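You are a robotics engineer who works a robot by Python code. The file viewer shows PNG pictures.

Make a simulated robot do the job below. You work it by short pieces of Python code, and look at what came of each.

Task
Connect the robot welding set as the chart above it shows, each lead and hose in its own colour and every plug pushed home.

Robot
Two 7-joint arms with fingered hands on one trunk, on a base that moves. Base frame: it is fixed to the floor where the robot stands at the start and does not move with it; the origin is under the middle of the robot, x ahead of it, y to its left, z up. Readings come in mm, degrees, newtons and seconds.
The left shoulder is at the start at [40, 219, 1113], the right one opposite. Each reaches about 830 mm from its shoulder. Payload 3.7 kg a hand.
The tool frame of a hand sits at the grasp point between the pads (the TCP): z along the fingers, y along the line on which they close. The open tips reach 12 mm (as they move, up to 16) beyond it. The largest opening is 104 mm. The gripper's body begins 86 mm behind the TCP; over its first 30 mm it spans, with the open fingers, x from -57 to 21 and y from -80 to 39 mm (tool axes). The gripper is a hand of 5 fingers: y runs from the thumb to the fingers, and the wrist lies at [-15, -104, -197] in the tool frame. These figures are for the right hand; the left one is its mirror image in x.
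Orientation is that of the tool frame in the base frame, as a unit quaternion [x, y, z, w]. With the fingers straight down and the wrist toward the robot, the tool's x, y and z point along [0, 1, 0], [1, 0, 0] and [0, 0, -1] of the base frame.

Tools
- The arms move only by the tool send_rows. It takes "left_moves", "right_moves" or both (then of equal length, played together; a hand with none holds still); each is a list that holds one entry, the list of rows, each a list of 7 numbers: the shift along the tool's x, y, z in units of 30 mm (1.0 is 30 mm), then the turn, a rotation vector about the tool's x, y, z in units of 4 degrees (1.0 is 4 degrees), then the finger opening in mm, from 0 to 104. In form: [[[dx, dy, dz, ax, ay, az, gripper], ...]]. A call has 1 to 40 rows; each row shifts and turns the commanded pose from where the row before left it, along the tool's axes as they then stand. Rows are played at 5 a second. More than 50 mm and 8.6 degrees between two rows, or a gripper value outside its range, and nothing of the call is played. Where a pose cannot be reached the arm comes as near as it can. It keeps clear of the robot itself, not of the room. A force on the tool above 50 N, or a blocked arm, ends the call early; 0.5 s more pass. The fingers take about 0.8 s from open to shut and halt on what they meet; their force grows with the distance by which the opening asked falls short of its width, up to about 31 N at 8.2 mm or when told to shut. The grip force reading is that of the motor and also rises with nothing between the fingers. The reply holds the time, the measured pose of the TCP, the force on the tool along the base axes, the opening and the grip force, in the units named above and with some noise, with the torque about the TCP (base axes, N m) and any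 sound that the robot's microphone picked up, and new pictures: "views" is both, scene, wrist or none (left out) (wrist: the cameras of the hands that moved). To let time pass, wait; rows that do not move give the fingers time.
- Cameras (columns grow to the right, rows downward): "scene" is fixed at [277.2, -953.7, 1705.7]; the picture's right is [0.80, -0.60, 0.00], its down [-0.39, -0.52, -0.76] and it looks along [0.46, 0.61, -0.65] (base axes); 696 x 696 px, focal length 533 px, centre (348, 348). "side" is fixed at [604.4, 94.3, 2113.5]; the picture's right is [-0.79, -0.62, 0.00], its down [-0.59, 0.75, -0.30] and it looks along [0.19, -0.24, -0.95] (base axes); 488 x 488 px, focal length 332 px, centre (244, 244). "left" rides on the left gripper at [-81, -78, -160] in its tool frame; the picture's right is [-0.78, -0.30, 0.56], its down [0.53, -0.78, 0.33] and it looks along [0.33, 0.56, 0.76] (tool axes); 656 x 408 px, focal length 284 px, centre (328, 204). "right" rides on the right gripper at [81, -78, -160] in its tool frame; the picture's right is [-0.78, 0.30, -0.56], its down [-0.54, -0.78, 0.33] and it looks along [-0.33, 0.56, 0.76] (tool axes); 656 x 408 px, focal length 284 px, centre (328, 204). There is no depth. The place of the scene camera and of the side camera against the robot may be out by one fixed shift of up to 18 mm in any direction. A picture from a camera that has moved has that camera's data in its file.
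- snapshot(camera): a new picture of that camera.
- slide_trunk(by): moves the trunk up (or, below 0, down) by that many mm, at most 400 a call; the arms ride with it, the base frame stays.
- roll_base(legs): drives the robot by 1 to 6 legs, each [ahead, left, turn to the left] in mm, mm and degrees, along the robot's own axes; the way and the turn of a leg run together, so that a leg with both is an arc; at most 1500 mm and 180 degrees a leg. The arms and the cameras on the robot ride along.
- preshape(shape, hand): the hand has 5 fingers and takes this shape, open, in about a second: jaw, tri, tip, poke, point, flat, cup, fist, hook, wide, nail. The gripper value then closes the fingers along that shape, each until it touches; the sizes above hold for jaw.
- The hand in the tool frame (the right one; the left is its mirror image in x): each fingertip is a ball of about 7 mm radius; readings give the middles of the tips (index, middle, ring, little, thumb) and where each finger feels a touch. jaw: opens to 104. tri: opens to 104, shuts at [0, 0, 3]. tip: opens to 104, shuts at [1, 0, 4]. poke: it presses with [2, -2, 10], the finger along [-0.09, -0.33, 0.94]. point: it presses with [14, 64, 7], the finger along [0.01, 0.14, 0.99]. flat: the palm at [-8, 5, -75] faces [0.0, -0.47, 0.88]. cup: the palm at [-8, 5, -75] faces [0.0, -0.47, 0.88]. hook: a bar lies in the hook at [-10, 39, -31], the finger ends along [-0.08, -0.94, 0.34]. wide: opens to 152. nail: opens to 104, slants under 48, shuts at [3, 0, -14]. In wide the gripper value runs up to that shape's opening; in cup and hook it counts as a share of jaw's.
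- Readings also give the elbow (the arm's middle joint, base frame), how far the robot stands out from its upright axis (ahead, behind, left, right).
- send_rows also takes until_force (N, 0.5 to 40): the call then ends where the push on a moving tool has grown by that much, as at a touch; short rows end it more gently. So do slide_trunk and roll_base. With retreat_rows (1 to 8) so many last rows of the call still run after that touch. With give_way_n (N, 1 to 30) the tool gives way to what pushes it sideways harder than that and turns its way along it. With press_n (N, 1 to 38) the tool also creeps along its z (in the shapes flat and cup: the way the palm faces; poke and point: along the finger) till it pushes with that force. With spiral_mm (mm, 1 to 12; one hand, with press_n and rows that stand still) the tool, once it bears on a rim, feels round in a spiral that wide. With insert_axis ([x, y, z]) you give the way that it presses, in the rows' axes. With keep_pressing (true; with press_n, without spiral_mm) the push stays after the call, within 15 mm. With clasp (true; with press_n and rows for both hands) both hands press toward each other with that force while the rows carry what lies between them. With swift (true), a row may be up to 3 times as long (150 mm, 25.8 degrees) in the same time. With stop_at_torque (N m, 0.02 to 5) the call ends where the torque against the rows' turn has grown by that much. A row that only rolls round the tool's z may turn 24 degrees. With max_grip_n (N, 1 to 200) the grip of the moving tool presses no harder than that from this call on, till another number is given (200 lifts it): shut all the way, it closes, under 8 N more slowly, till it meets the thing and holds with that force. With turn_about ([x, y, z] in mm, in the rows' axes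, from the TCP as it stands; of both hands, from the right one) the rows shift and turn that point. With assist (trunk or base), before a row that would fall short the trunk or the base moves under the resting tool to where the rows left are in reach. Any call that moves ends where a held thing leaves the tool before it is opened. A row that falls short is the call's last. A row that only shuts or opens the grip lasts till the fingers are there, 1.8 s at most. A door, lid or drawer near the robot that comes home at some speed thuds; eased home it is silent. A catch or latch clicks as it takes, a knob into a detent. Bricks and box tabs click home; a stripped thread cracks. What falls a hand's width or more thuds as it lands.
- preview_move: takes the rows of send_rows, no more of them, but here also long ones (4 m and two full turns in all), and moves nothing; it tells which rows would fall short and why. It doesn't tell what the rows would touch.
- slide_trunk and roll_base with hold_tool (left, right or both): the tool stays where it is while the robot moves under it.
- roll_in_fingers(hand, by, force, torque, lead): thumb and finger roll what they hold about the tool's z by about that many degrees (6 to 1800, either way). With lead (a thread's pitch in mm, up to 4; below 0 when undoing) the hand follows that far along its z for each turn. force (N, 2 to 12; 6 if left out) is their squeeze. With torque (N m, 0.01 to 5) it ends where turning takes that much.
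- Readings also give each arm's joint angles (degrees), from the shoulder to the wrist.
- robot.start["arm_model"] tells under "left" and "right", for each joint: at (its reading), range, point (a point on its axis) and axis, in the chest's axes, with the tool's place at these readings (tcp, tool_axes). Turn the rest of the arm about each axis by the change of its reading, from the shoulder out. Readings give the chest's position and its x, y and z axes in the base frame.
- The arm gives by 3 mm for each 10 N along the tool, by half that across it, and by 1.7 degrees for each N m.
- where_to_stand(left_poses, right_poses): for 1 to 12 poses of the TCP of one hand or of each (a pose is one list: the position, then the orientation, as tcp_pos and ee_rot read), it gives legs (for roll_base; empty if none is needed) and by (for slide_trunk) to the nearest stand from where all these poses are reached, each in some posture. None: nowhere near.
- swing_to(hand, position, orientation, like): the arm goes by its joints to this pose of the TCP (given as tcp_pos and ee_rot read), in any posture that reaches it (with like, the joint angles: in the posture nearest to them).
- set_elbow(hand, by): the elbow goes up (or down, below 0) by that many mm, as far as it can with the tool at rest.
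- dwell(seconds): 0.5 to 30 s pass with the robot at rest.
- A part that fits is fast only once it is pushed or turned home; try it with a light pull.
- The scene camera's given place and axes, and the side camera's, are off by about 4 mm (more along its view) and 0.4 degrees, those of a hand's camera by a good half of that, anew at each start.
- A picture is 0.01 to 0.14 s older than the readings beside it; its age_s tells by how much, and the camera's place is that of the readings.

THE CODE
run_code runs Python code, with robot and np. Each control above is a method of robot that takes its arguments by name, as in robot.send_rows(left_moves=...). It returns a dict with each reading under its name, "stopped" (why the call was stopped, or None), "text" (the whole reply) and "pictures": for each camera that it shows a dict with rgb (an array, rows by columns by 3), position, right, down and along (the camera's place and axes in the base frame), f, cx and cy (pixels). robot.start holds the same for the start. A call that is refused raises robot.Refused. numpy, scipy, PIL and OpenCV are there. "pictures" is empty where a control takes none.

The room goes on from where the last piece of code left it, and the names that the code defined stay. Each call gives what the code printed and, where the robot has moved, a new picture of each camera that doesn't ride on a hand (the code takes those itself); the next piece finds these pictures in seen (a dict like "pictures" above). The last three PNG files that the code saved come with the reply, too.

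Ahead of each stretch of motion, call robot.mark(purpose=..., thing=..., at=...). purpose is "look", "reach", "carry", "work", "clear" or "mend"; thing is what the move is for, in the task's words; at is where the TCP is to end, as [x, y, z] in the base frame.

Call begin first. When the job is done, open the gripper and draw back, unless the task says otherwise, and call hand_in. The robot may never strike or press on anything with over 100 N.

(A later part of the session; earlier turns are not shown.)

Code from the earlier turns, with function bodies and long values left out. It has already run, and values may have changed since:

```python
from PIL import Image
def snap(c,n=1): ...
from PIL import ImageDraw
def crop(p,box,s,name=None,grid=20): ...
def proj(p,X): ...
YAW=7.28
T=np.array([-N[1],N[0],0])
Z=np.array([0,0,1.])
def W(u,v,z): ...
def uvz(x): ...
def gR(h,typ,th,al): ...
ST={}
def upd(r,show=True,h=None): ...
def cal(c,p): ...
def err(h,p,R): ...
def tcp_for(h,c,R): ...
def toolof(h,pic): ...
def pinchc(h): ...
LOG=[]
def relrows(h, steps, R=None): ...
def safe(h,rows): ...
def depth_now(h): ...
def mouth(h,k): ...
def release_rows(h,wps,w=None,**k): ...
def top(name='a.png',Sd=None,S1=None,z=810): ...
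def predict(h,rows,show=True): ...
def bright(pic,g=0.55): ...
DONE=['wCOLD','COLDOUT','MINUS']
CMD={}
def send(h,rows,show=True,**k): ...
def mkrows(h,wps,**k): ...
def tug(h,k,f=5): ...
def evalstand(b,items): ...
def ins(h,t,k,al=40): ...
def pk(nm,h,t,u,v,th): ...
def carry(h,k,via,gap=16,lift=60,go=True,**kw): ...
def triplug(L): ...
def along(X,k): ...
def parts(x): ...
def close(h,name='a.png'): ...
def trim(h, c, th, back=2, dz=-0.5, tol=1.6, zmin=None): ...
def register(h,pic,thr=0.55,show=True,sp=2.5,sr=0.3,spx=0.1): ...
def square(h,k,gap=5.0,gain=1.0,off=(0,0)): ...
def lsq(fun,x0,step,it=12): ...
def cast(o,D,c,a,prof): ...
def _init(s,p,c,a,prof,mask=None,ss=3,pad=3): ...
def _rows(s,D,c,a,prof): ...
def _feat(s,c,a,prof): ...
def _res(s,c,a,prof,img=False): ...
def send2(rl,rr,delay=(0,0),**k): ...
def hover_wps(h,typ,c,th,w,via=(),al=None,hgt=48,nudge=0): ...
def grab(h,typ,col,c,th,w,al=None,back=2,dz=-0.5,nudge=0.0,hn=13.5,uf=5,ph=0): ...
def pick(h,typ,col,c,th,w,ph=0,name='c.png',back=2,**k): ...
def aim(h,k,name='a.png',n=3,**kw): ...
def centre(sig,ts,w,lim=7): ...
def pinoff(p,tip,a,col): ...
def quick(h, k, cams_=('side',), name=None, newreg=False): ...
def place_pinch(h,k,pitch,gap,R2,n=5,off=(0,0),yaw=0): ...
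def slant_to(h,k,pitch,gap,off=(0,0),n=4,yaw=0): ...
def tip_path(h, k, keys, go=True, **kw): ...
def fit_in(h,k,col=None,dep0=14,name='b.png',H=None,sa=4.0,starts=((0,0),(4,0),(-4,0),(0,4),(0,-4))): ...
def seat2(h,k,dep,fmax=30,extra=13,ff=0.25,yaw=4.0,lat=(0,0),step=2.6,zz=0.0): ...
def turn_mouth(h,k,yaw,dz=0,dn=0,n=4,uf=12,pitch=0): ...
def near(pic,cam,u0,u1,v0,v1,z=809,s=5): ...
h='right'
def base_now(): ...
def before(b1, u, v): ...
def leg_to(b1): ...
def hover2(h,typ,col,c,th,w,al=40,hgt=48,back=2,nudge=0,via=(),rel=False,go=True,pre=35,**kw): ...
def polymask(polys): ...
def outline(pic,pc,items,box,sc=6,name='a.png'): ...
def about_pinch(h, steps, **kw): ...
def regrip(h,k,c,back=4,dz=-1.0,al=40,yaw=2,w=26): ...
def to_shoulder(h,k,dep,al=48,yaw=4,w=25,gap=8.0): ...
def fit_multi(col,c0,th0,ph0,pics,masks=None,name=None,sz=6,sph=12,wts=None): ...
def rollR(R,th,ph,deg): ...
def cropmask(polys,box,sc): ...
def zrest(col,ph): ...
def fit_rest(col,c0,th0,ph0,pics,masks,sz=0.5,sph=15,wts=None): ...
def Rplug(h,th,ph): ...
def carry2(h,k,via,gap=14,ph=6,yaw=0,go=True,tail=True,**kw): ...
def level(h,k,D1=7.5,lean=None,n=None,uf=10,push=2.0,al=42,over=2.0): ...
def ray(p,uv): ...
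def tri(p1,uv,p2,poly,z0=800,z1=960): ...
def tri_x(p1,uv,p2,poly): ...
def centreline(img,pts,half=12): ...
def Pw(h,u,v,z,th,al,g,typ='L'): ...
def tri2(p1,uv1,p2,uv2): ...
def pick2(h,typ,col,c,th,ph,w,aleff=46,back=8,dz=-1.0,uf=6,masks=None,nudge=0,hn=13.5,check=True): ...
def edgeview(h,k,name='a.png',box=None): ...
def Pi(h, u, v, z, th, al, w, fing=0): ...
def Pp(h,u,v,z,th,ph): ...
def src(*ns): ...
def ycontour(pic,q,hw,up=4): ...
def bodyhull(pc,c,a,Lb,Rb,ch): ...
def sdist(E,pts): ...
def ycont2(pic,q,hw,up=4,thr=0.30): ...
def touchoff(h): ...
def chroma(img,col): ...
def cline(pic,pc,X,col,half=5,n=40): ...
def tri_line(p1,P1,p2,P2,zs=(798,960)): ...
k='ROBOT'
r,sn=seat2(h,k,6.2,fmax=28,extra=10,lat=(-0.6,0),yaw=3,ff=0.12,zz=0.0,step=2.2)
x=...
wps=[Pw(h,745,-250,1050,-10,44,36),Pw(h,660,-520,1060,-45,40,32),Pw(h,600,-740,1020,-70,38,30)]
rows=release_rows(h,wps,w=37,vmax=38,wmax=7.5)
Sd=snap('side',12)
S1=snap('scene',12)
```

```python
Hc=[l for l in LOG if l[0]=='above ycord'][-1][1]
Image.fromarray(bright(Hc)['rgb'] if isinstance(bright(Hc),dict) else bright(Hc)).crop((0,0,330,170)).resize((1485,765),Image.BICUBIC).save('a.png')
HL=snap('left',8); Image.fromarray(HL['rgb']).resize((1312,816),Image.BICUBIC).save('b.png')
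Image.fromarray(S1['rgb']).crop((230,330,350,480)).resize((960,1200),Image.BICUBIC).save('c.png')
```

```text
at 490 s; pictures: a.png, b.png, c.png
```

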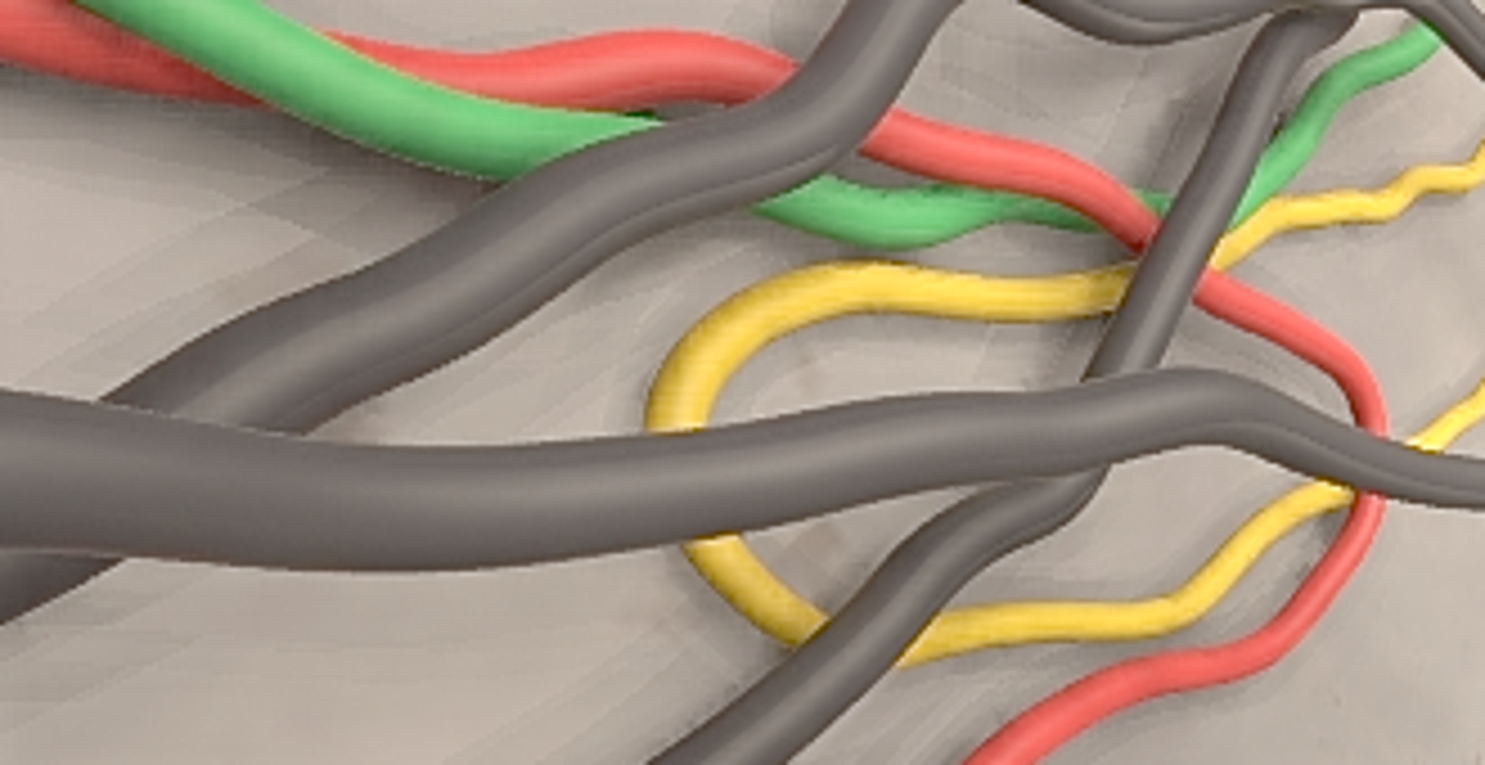

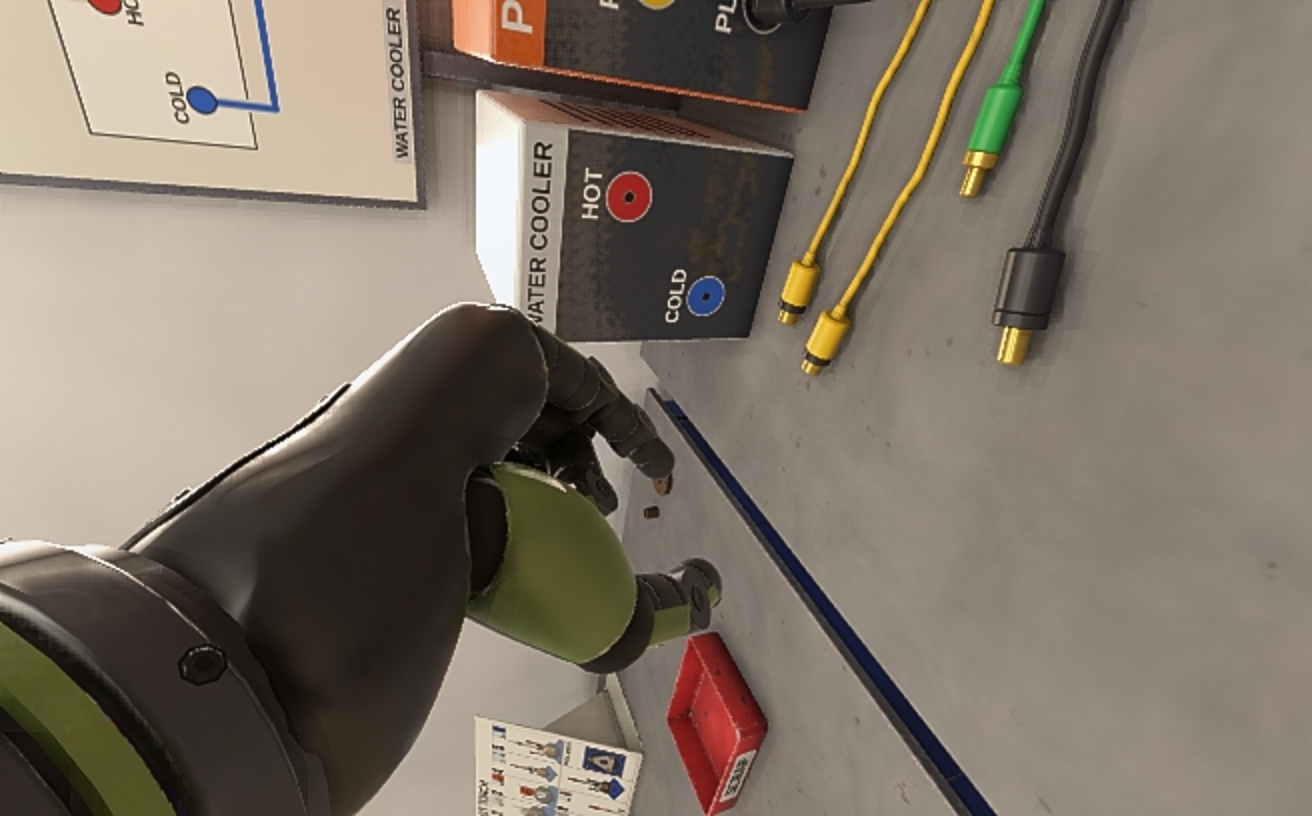

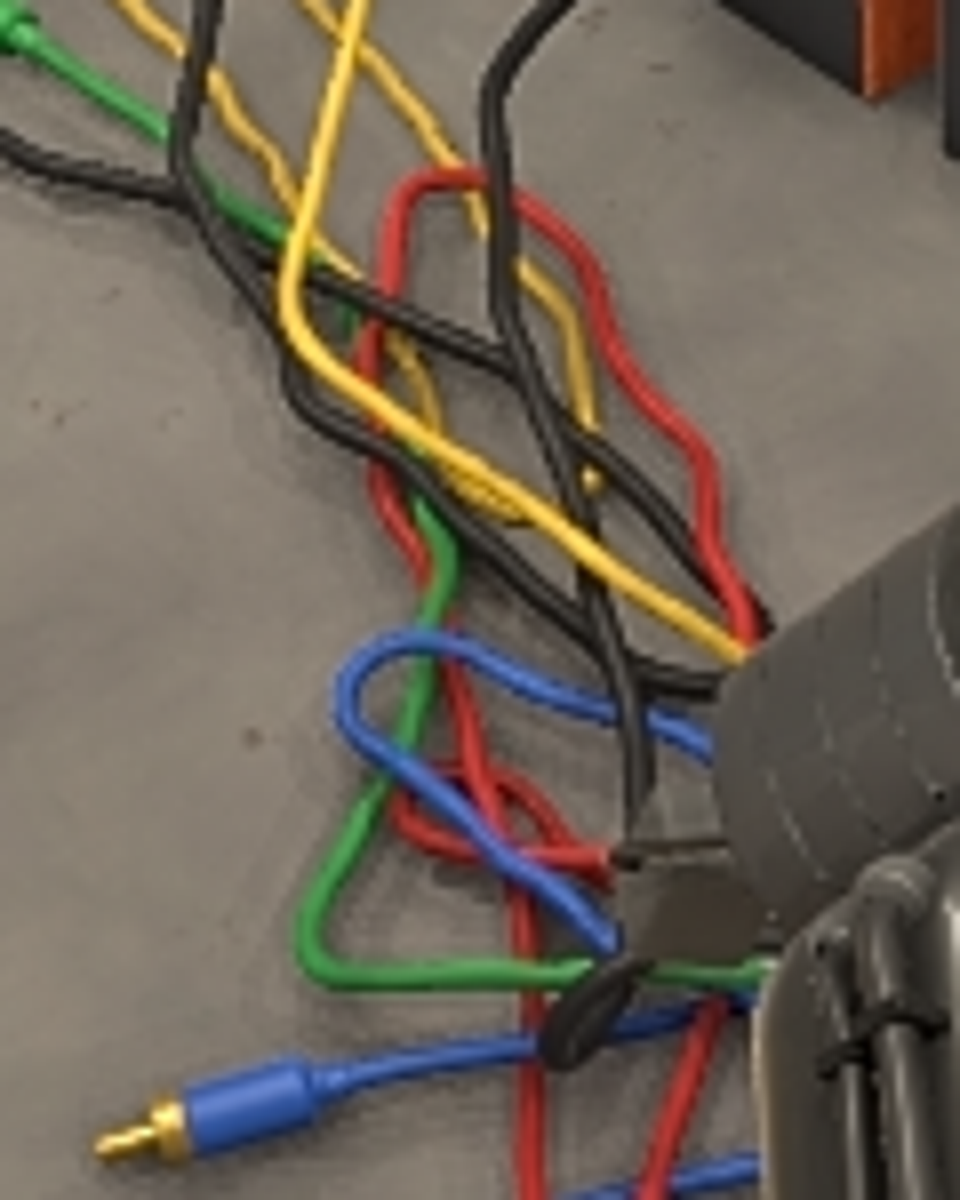

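```python
pS,pD=cal('scene',S1),cal('side',Sd)
G=[W(*x) for x in [(600,-312,815),(578,-326,815),(556,-340,815),(535,-354,815),(521,-370,815),(528,-388,815),(548,-408,815),(565,-425,815)]]
P1=cline(S1,pS,G,'g',half=5,n=48); P2=cline(Sd,pD,G,'g',half=4,n=48)
LG=tri_line(pS,P1[3:-3:2],pD,P2,zs=(798,860)); print(LG.round(1))
ims=[]
for pic,pc,P,hw in ((S1,pS,P1,45),(Sd,pD,P2,25)):
    q=proj(pc,W(550,-370,815)).astype(int); b=np.array((q[0]-hw,q[1]-hw,q[0]+hw,q[1]+hw)); sc=700/(2*hw)
    im=Image.fromarray(pic['rgb']).crop(tuple(b)).resize((700,700),Image.BICUBIC); d_=ImageDraw.Draw(im)
    for p_ in (P-b[:2])*sc: d_.ellipse([p_[0]-1,p_[1]-1,p_[0]+1,p_[1]+1],fill=(255,0,255))
    ims.append(np.array(im))
Image.fromarray(np.hstack(ims)).save('a.png')
```

```text
[[ 592.9 -322.   813.9    0. ]
 [ 586.5 -326.5  815.4    0. ]
 [ 557.8 -332.8  848.8    0. ]
 [ 573.9 -332.2  813.6    0. ]
 [ 569.3 -333.5  810.6    0. ]
 [ 563.5 -336.8  809.9    0. ]
 [ 556.  -343.   813.2    0. ]
 [ 549.8 -346.2  813.4    0. ]
 [ 543.4 -349.4  813.6    0. ]
 [ 536.9 -353.   813.8    0. ]
 [ 521.1 -372.6  835.3    0. ]
 [ 522.9 -367.3  819.7    0. ]
 [ 520.5 -373.2  820.5    0. ]
 [ 520.4 -380.1  822.5    0. ]
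 [ 522.9 -387.6  825.1    0. ]
 [ 527.  -394.2  826.9    0. ]
 [ 531.6 -400.   828.4    0. ]
 [ 536.3 -405.2  829.7    0. ]
 [ 541.1 -410.4  830.8    0. ]
 [ 545.3 -416.4  832.7    0. ]
 [ 549.8 -422.   832.9    0. ]]
at 490 s; pictures: a.png
```

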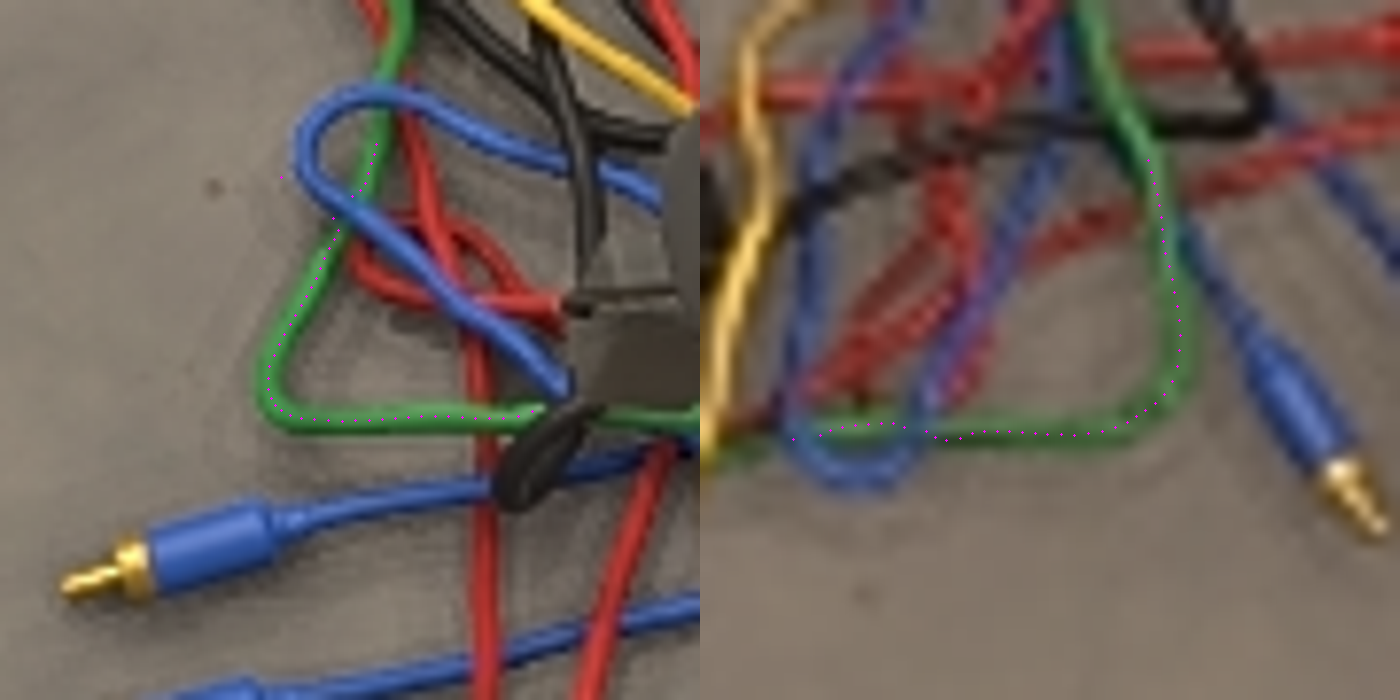

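```python
print(base_now(),ST['chest position'])
def it(nm,h,*a): P=Pw(h,*a,0); return (nm,h,P[0],P[1])
items=[it('P0','right',540,-351,814,25,25),it('P1','right',490,-400,850,25,25),it('P2','right',462,-490,885,25,25),it('P3','right',450,-620,900,25,25),it('P4','right',450,-790,860,25,25),it('g','left',565,-365,815,70,45),it('g2','left',530,-420,815,60,45)]
for b in [(198,-338,0,1150),(100,-338,0,1150),(50,-338,0,1150),(50,-420,0,1150),(0,-380,0,1150)]: evalstand(b,items)
```

```text
(np.float64(198.2971253476091), np.float64(-338.5570854063973), 0.1200000000000001) [242.4, -314.4, 1154.4]
(198, -338, 0, 1150) P0:ok L329 m4=22 el975 | P1:ok L261 m4=7 el984 | P2:NO L238 m4=2 el1093 | P3:ok L277 m4=10 el1210 | P4:ok L420 m2=40 el1213 | g:ok L425 m2=6 el854 | g2:ok L430 m2=3 el858
(100, -338, 0, 1150) P0:ok L417 m4=42 el1011 | P1:ok L351 m4=26 el1028 | P2:ok L318 m4=19 el1104 | P3:ok L353 m4=27 el1140 | P4:ok L473 m6=39 el1147 | g:ok L476 m2=9 el882 | g2:ok L471 m6=8 el943
(50, -338, 0, 1150) P0:ok L463 m4=55 el1028 | P1:ok L398 m4=38 el1124 | P2:ok L366 m4=30 el1102 | P3:ok L395 m4=37 el1128 | P4:ok L506 m6=34 el1119 | g:ok L507 m6=15 el976 | g2:ok L498 m2=13 el958
(50, -420, 0, 1150) P0:ok L484 m2=43 el1027 | P1:ok L413 m4=41 el1028 | P2:ok L362 m4=29 el1140 | P3:ok L363 m4=29 el1110 | P4:ok L451 m6=46 el1124 | g:ok L457 m2=21 el882 | g2:ok L441 m2=18 el871
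(0, -380, 0, 1150) P0:ok L518 m2=43 el1080 | P1:ok L451 m4=52 el1049 | P2:ok L411 m4=41 el1106 | P3:ok L422 m4=44 el1108 | P4:ok L514 m6=36 el1104 | g:ok L516 m2=22 el981 | g2:ok L500 m2=19 el966
at 490 s; pictures: none, as the robot has not moved
```

```python
X0=W(541,-350.7,813.7); Rg=gR(h,'L',YAW+27,25); pt=tcp_for(h,X0,Rg)
robot.mark(purpose="reach",thing="green hose, to draw its plug out from under the other cords",at=list(pt))
r=upd(robot.roll_base(legs=[leg_to((70,-375,0))])); CMD.clear(); print(base_now(),r['stopped'])
wps=[Pw(h,500,-560,1010,-25,32,24),(pt+115*Z-10*T,gR(h,'L',YAW+15,27),22),(pt+45*Z,Rg,22)]
rows=mkrows(h,wps,vmax=34,wmax=7.5); predict(h,rows); print(len(rows))
if safe(h,rows):
    r=send(h,rows); H=snap(h,5); LOG.append(('above gcord',H,dict(ST))); pH=cal(h,H)
    im=Image.fromarray(H['rgb']).resize((1312,816)); d_=ImageDraw.Draw(im)
    for x_ in LG: q=proj(pH,W(*x_[:3]))*2; d_.ellipse([q[0]-2,q[1]-2,q[0]+2,q[1]+2],fill=(255,0,255))
    im.save('a.png')
```

```text
t 491.8 stopped: None
  left uvz [ 435.88  118.12 1033.7 ] F [-0.66 -0.42  0.  ] w 30.9 g 0.0 q [119.2, 108.8, -102.6, 131.3, 58.6, -69.3, -8.1] elb [  38.  147. 1108.]
  right uvz [ 465.23 -775.1  1024.9 ] F [-1.02  0.73  0.  ] w 30.4 g 0.0 q [91.4, 90.9, -82.1, 139.6, 49.5, -77.4, 18.7] elb [ 129. -917. 1158.]
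(np.float64(68.70082467229763), np.float64(-376.84349097383415), 0.019999999999999574) None
  predicted q [ 75.  29. -90.  93.  99. -45. -70.] e 0.0 elbow [ 386. -731. 1082.] lowest 1082
17
t 496.3 stopped: None
  right uvz [ 541.24 -349.    863.3 ] F [-0.38  0.15  0.9 ] w 21.1 g 0.0 q [74.5, 29.0, -87.7, 94.3, 97.1, -46.2, -68.9] elb [ 387. -732. 1076.]
  | right joints allow a turn about the tool's z of: [160.0, -160.0]
at 496 s; pictures: scene, side, a.png
```

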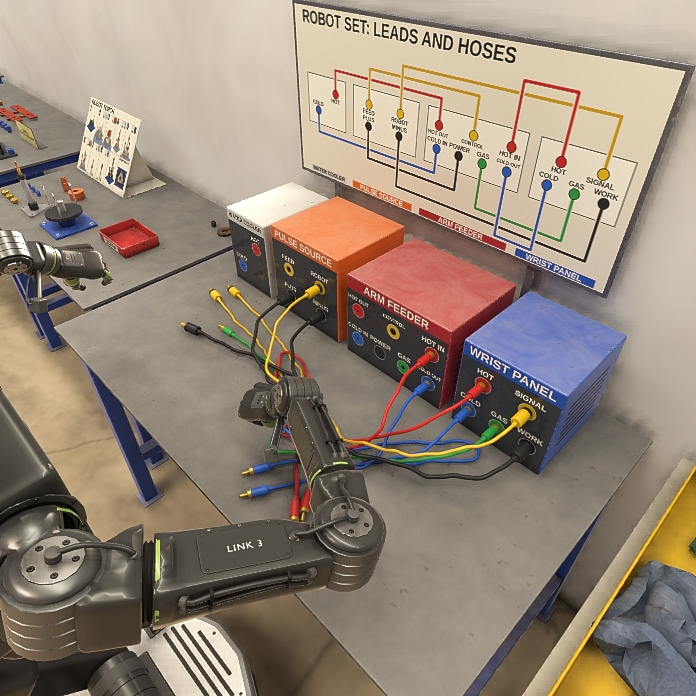

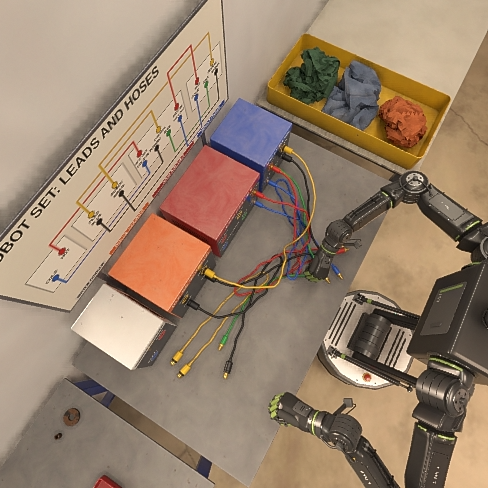

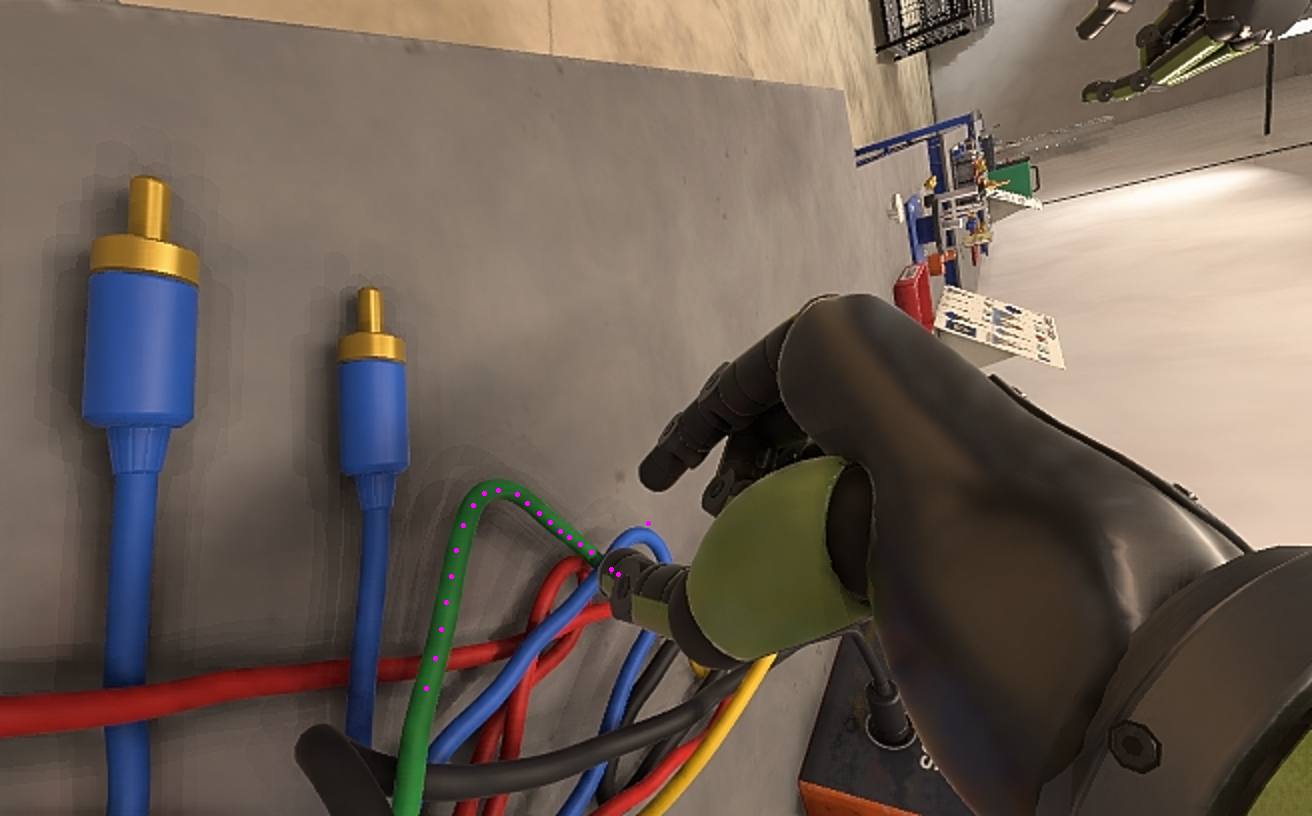

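```python
X0=W(542,-350.1,813.3); pt=tcp_for(h,X0,Rg); CMD[h]=None
r=send(h,mkrows(h,[(pt,Rg,18)],vmax=9,ease=1),until_force=4); err(h,pt,Rg)
H=snap(h,4); pH=cal(h,H); p,R=toolof(h,H); print('pinch',uvz(p+R@pinchc(h)))
def cordview(H,L,name='a.png'):
    pH=cal(h,H); p,R=toolof(h,H); b=(250,180,400,330) if h=='right' else (256,180,406,330); im=crop(bright(H),b,5,None,0); im=im if isinstance(im,Image.Image) else Image.fromarray(np.array(im)); d_=ImageDraw.Draw(im)
    for x_ in L: q=(proj(pH,W(*x_[:3]))-b[:2])*5; d_.ellipse([q[0]-2,q[1]-2,q[0]+2,q[1]+2],fill=(255,0,255))
    q=(proj(pH,p+R@pinchc(h))-b[:2])*5; d_.ellipse([q[0]-4,q[1]-4,q[0]+4,q[1]+4],fill=(255,255,255)); im.save(name)
cordview(H,LG)
```

```text
t 498.8 stopped: None
  right uvz [ 541.03 -351.39  816.9 ] F [-0.26 -0.47 -0.2 ] w 18.2 g 0.2 q [69.6, 28.0, -89.5, 90.8, 95.7, -42.6, -73.2] elb [ 382. -727. 1052.]
  | right joints allow a turn about the tool's z of: [140.0, -180.0]
  err uvz [ 0.4  -2.42 -0.1 ] rot [-0.01  0.08 -0.04]
pinch [ 542.95 -352.57  812.76]
at 499 s; pictures: scene, side, a.png
```

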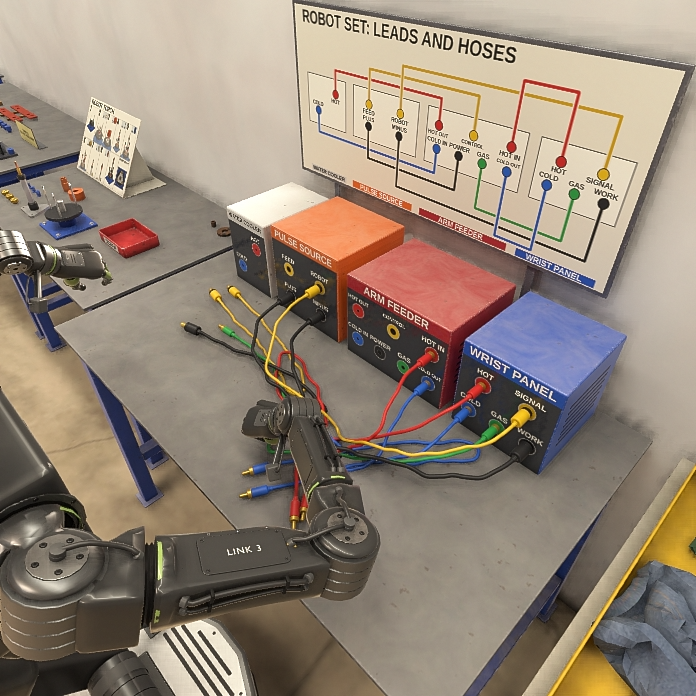

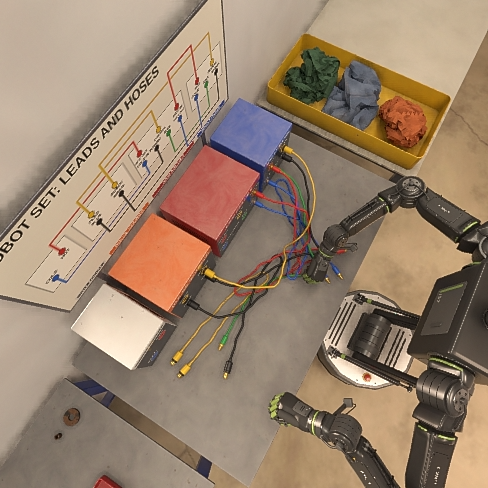

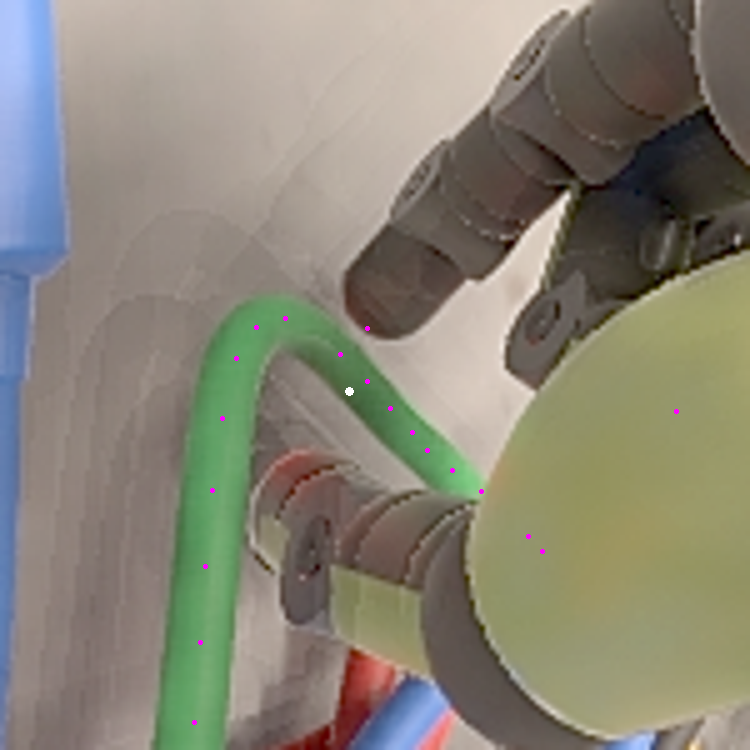

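```python
r=send(h,relrows(h,[1.8*T])[:0]+[[0,0,0,0,0,0,1.0]],show=False); print(r['right_gripper_width'],r['right_grasp_force'])
CMD[h]=None
wps=[Pw(h,500,-388,842,30,25,1),Pw(h,468,-470,875,34,25,1),Pw(h,458,-545,888,36,25,1)]
rows=mkrows(h,wps,vmax=12,wmax=4); predict(h,rows); print(len(rows))
if safe(h,rows) and r['right_grasp_force']>8:
    robot.mark(purpose="work",thing="draw the green hose's plug out from under the other cords",at=list(Pw(h,450,-780,870,36,25,1)[0]))
    r=send(h,rows[:8]); 
    if not r['stopped'] and np.linalg.norm(r['right_contact_force'])<5: r=send(h,rows[8:],until_force=6)
    H=snap(h,3); Image.fromarray(H['rgb']).save('b.png'); Sd,S1=top('a.png')
```

```text
0.0 26.4
  predicted q [ 71.  66. -82. 114. 116. -58. -99.] e 0.0 elbow [ 254. -875. 1110.] lowest 1054
22
t 501.9 stopped: None
  right uvz [ 492.72 -401.27  851.3 ] F [0.35 1.16 0.  ] w 0.0 g 30.8 q [71.5, 40.5, -88.9, 106.2, 97.4, -45.2, -73.8] elb [ 353. -787. 1074.]
  | right joints allow a turn about the tool's z of: [170.0, -210.0]
t 508.3 stopped: None
  right uvz [ 456.3 -542.8  889.3] F [ 2.14  2.55 -1.  ] w 0.0 g 30.6 q [70.1, 65.2, -81.5, 114.4, 115.3, -57.6, -97.9] elb [ 257. -878. 1107.]
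  | right joints allow a turn about the tool's z of: [50.0, -180.0]
at 508 s; pictures: scene, side, b.png, a.png
```

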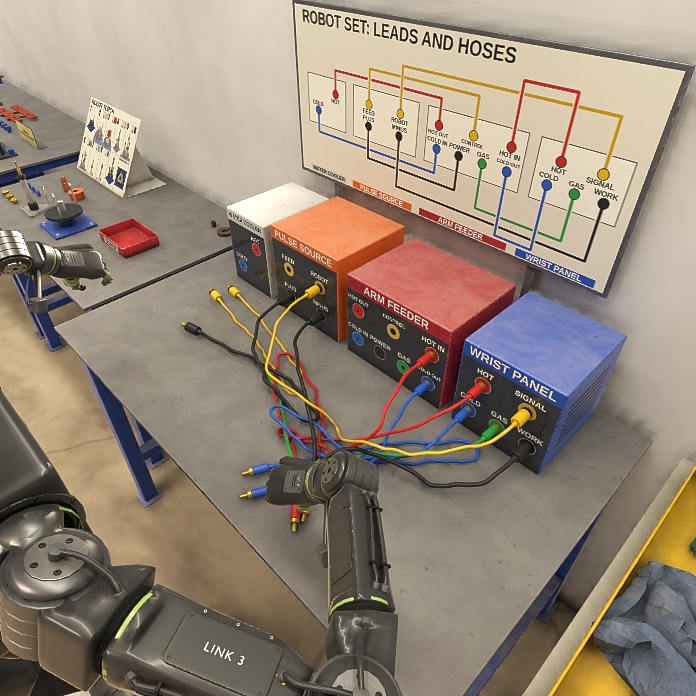

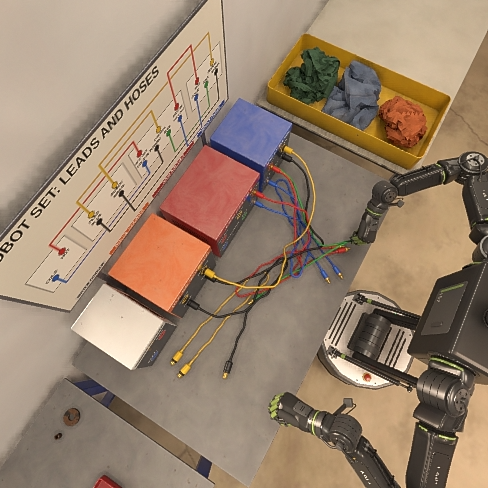

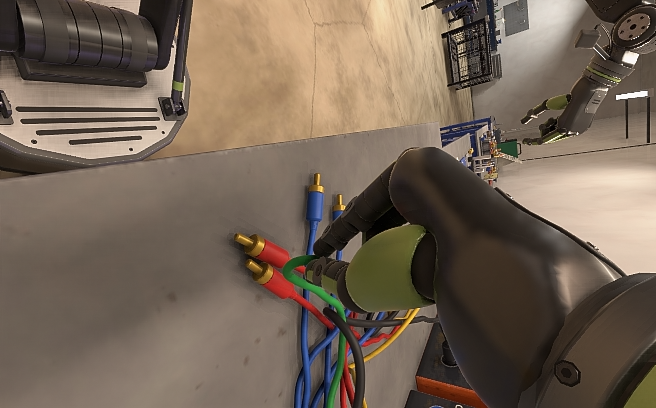

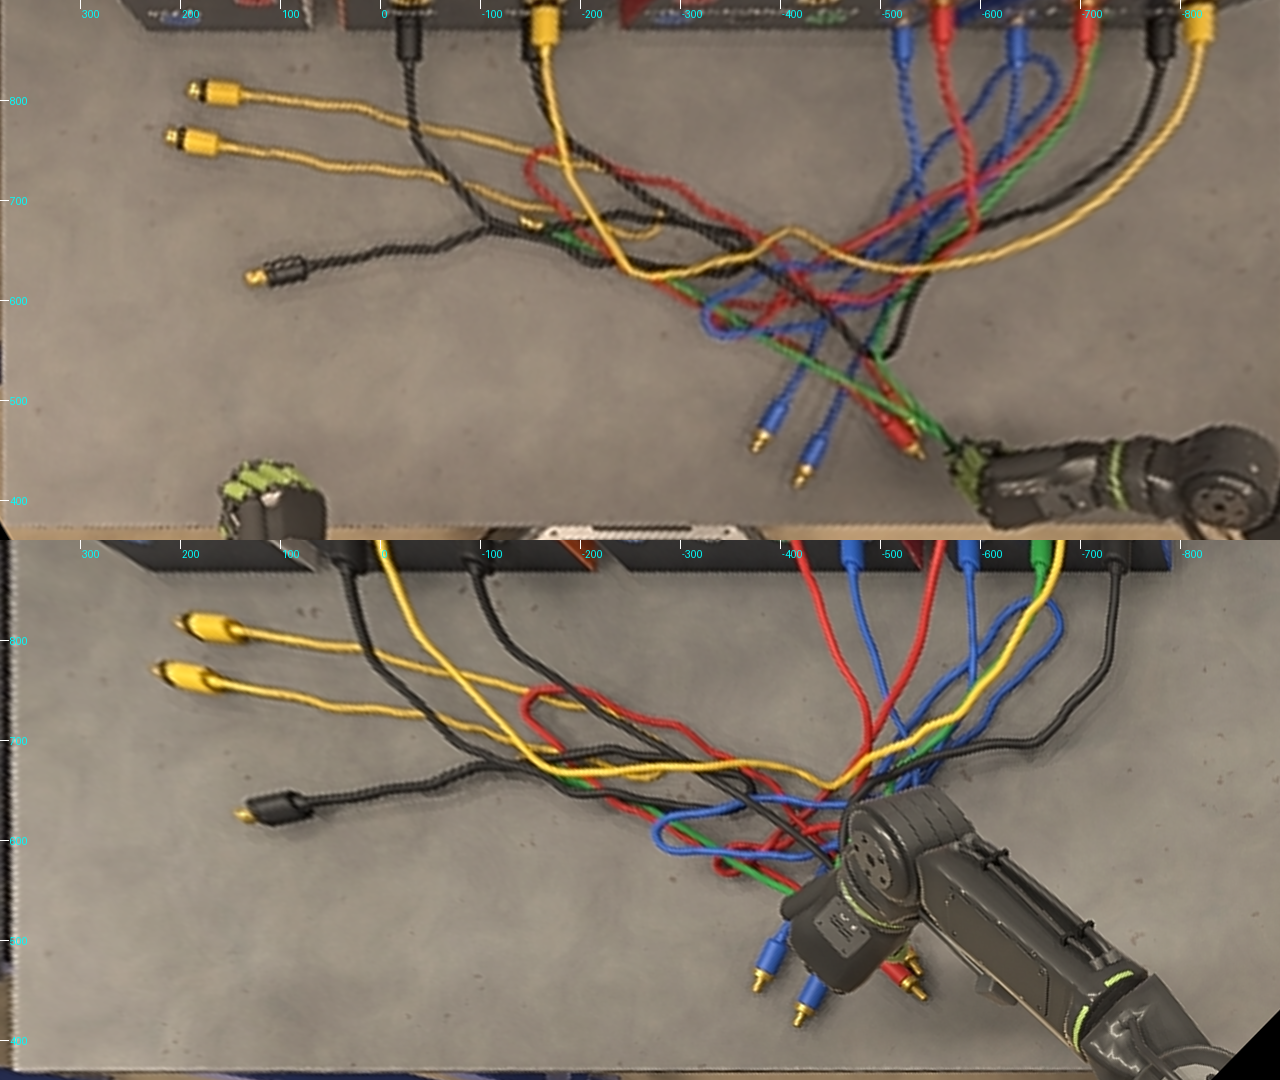

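```python
CMD[h]=None
wps=[Pw(h,470,-485,925,34,25,1),Pw(h,500,-450,990,32,25,1)]
rows=mkrows(h,wps,vmax=16,wmax=4); predict(h,rows); print(len(rows))
if safe(h,rows):
    r=send(h,rows)
    H=snap(h,3); Image.fromarray(H['rgb']).resize((1312,816),Image.BICUBIC).save('b.png'); Sd,S1=top('a.png')
```

```text
predicted q [ 84.  48. -78. 109. 114. -61. -75.] e 0.0 elbow [ 335. -818. 1138.] lowest 1108
12
t 511.3 stopped: None
  right uvz [ 496.53 -448.84  993.1 ] F [-0.64 -1.03 -0.6 ] w 0.0 g 31.1 q [85.2, 48.0, -79.7, 109.5, 114.1, -60.9, -74.4] elb [ 337. -818. 1143.]
  | right joints allow a turn about the tool's z of: [190.0, -150.0]
at 511 s; pictures: scene, side, b.png, a.png
```

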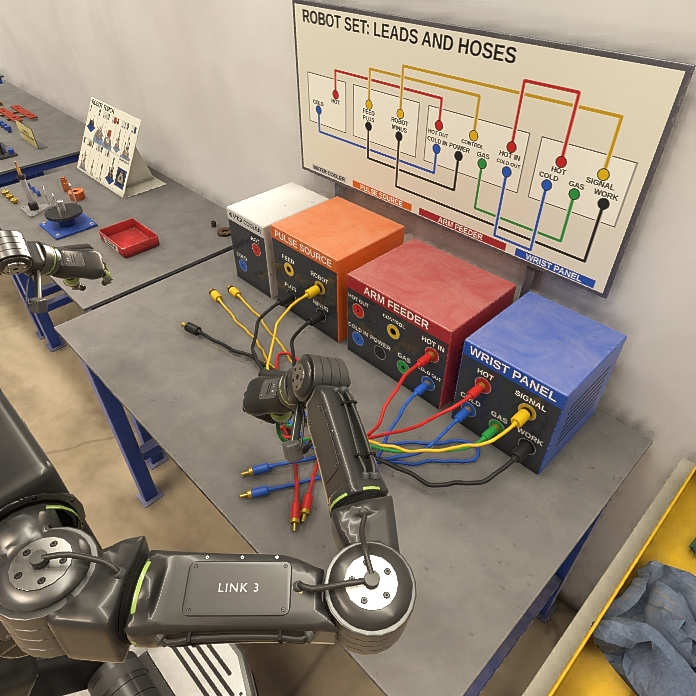

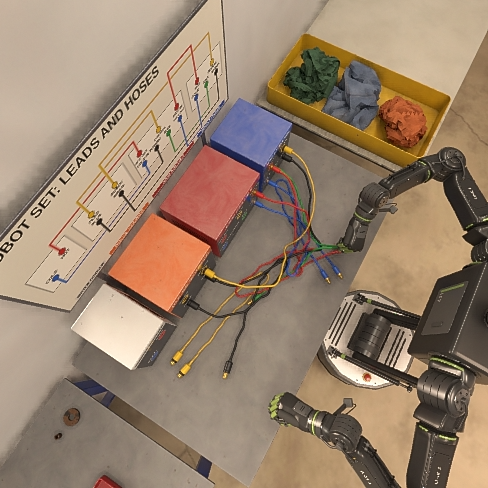

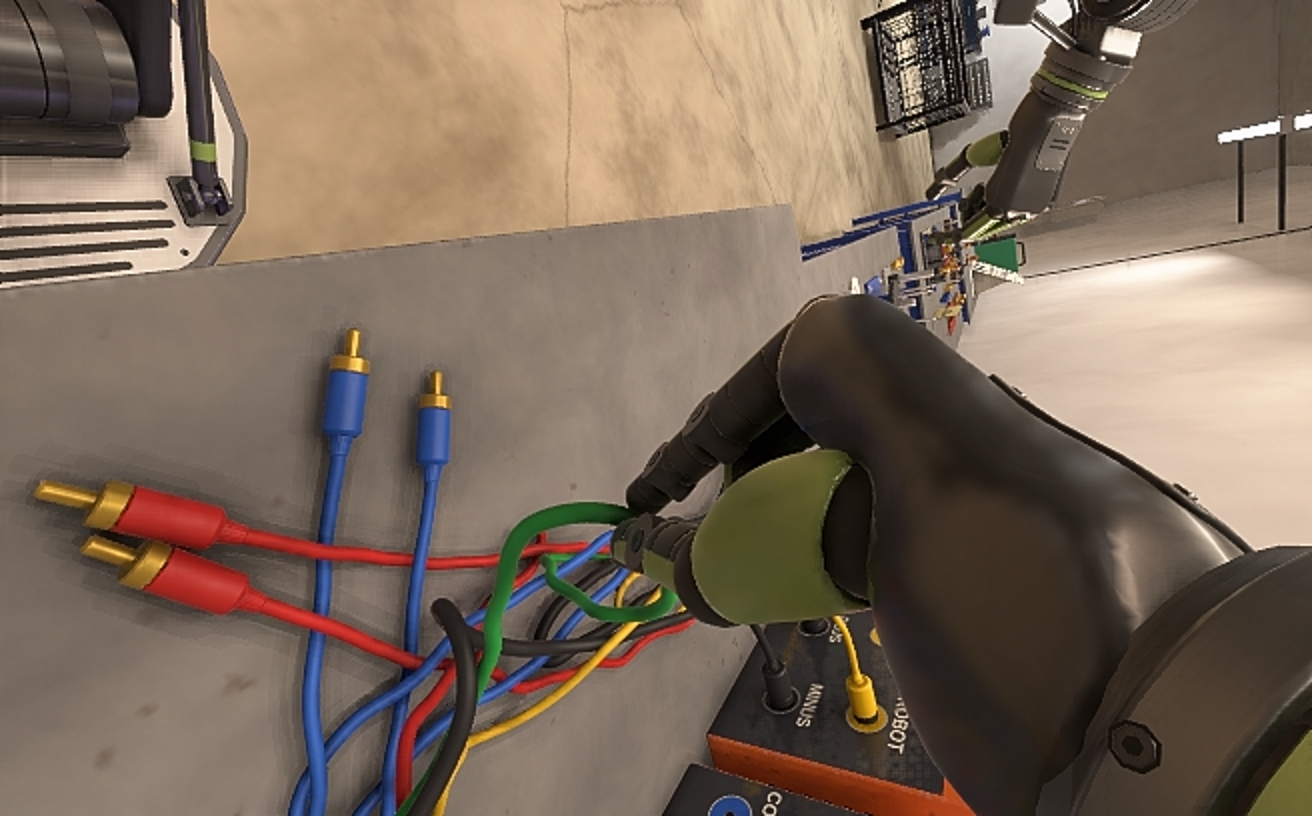

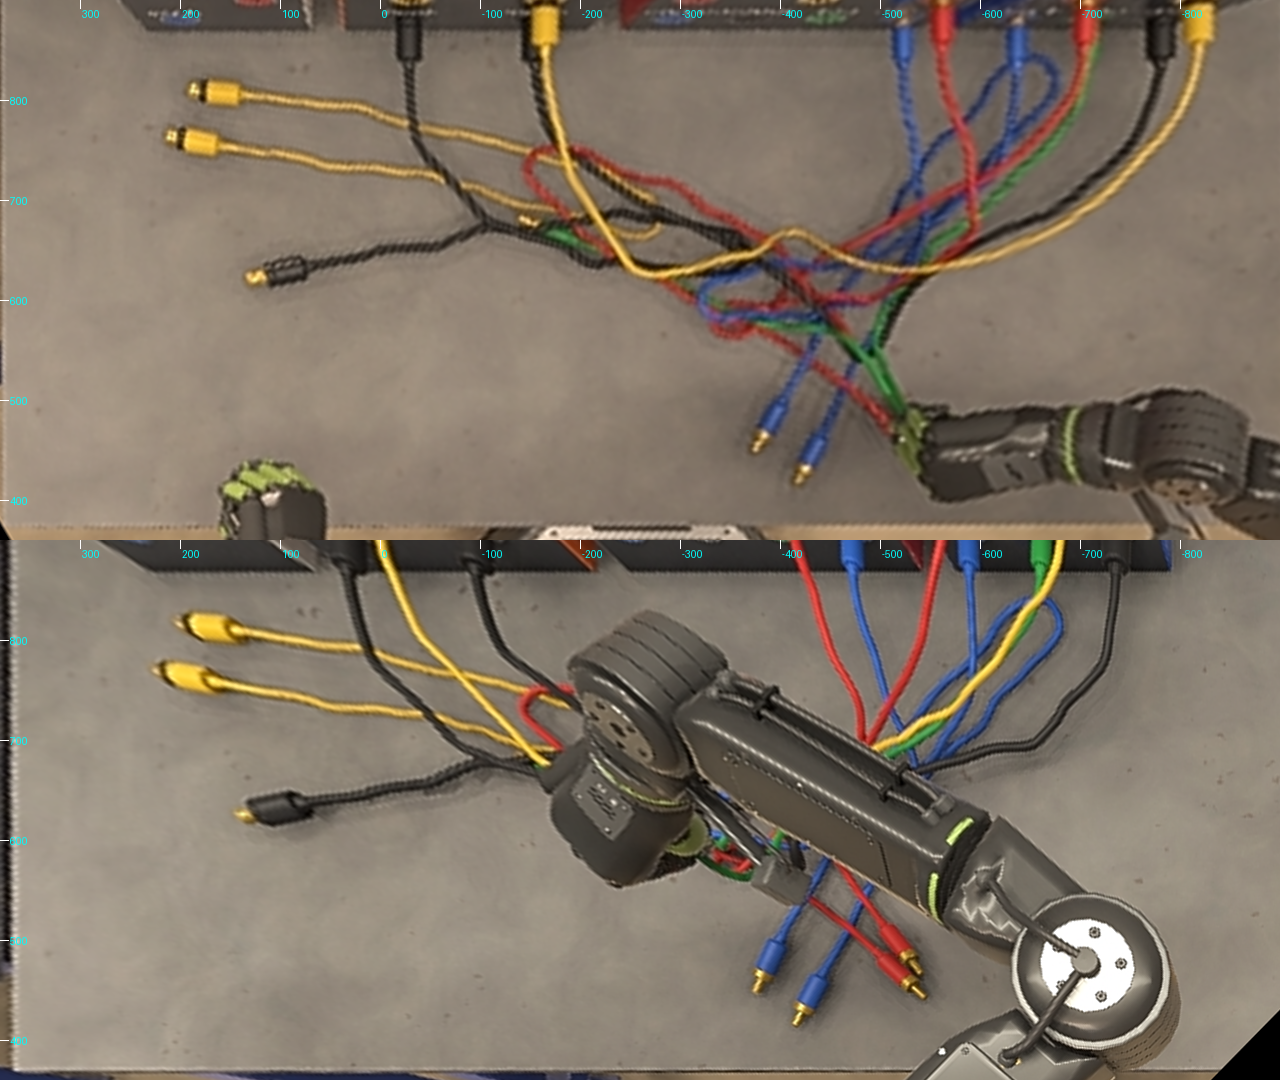

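```python
CMD[h]=None
wps=[Pw(h,498,-520,1020,28,25,1),Pw(h,485,-610,1015,22,25,1),Pw(h,470,-690,985,15,25,1)]
rows=mkrows(h,wps,vmax=12,wmax=4); predict(h,rows); print(len(rows))
if safe(h,rows):
    r=send(h,rows[:7]); 
    if not r['stopped'] and np.linalg.norm(r['right_contact_force'])<5: r=send(h,rows[7:],until_force=7)
    H=snap(h,3); Image.fromarray(H['rgb']).resize((1312,816),Image.BICUBIC).save('b.png'); Sd,S1=top('a.png')
```

```text
predicted q [ 80.  86. -77. 110. 126. -67. -96.] e 0.0 elbow [ 154. -910. 1156.] lowest 1143
24
t 513.2 stopped: None
  right uvz [ 497.08 -513.93 1016.3 ] F [-0.05  0.41 -0.9 ] w 0.0 g 30.8 q [85.3, 58.1, -75.5, 110.9, 118.1, -65.6, -77.4] elb [ 296. -859. 1148.]
  | right joints allow a turn about the tool's z of: [100.0, -140.0]
t 521.7 stopped: None
  right uvz [ 470.77 -691.53  986.3 ] F [-0.65  1.19  0.2 ] w 0.0 g 31.3 q [75.3, 85.5, -71.7, 109.8, 126.1, -67.5, -95.2] elb [ 154. -914. 1150.]
  | right joints allow a turn about the tool's z of: [60.0, -130.0]
at 522 s; pictures: scene, side, b.png, a.png
```

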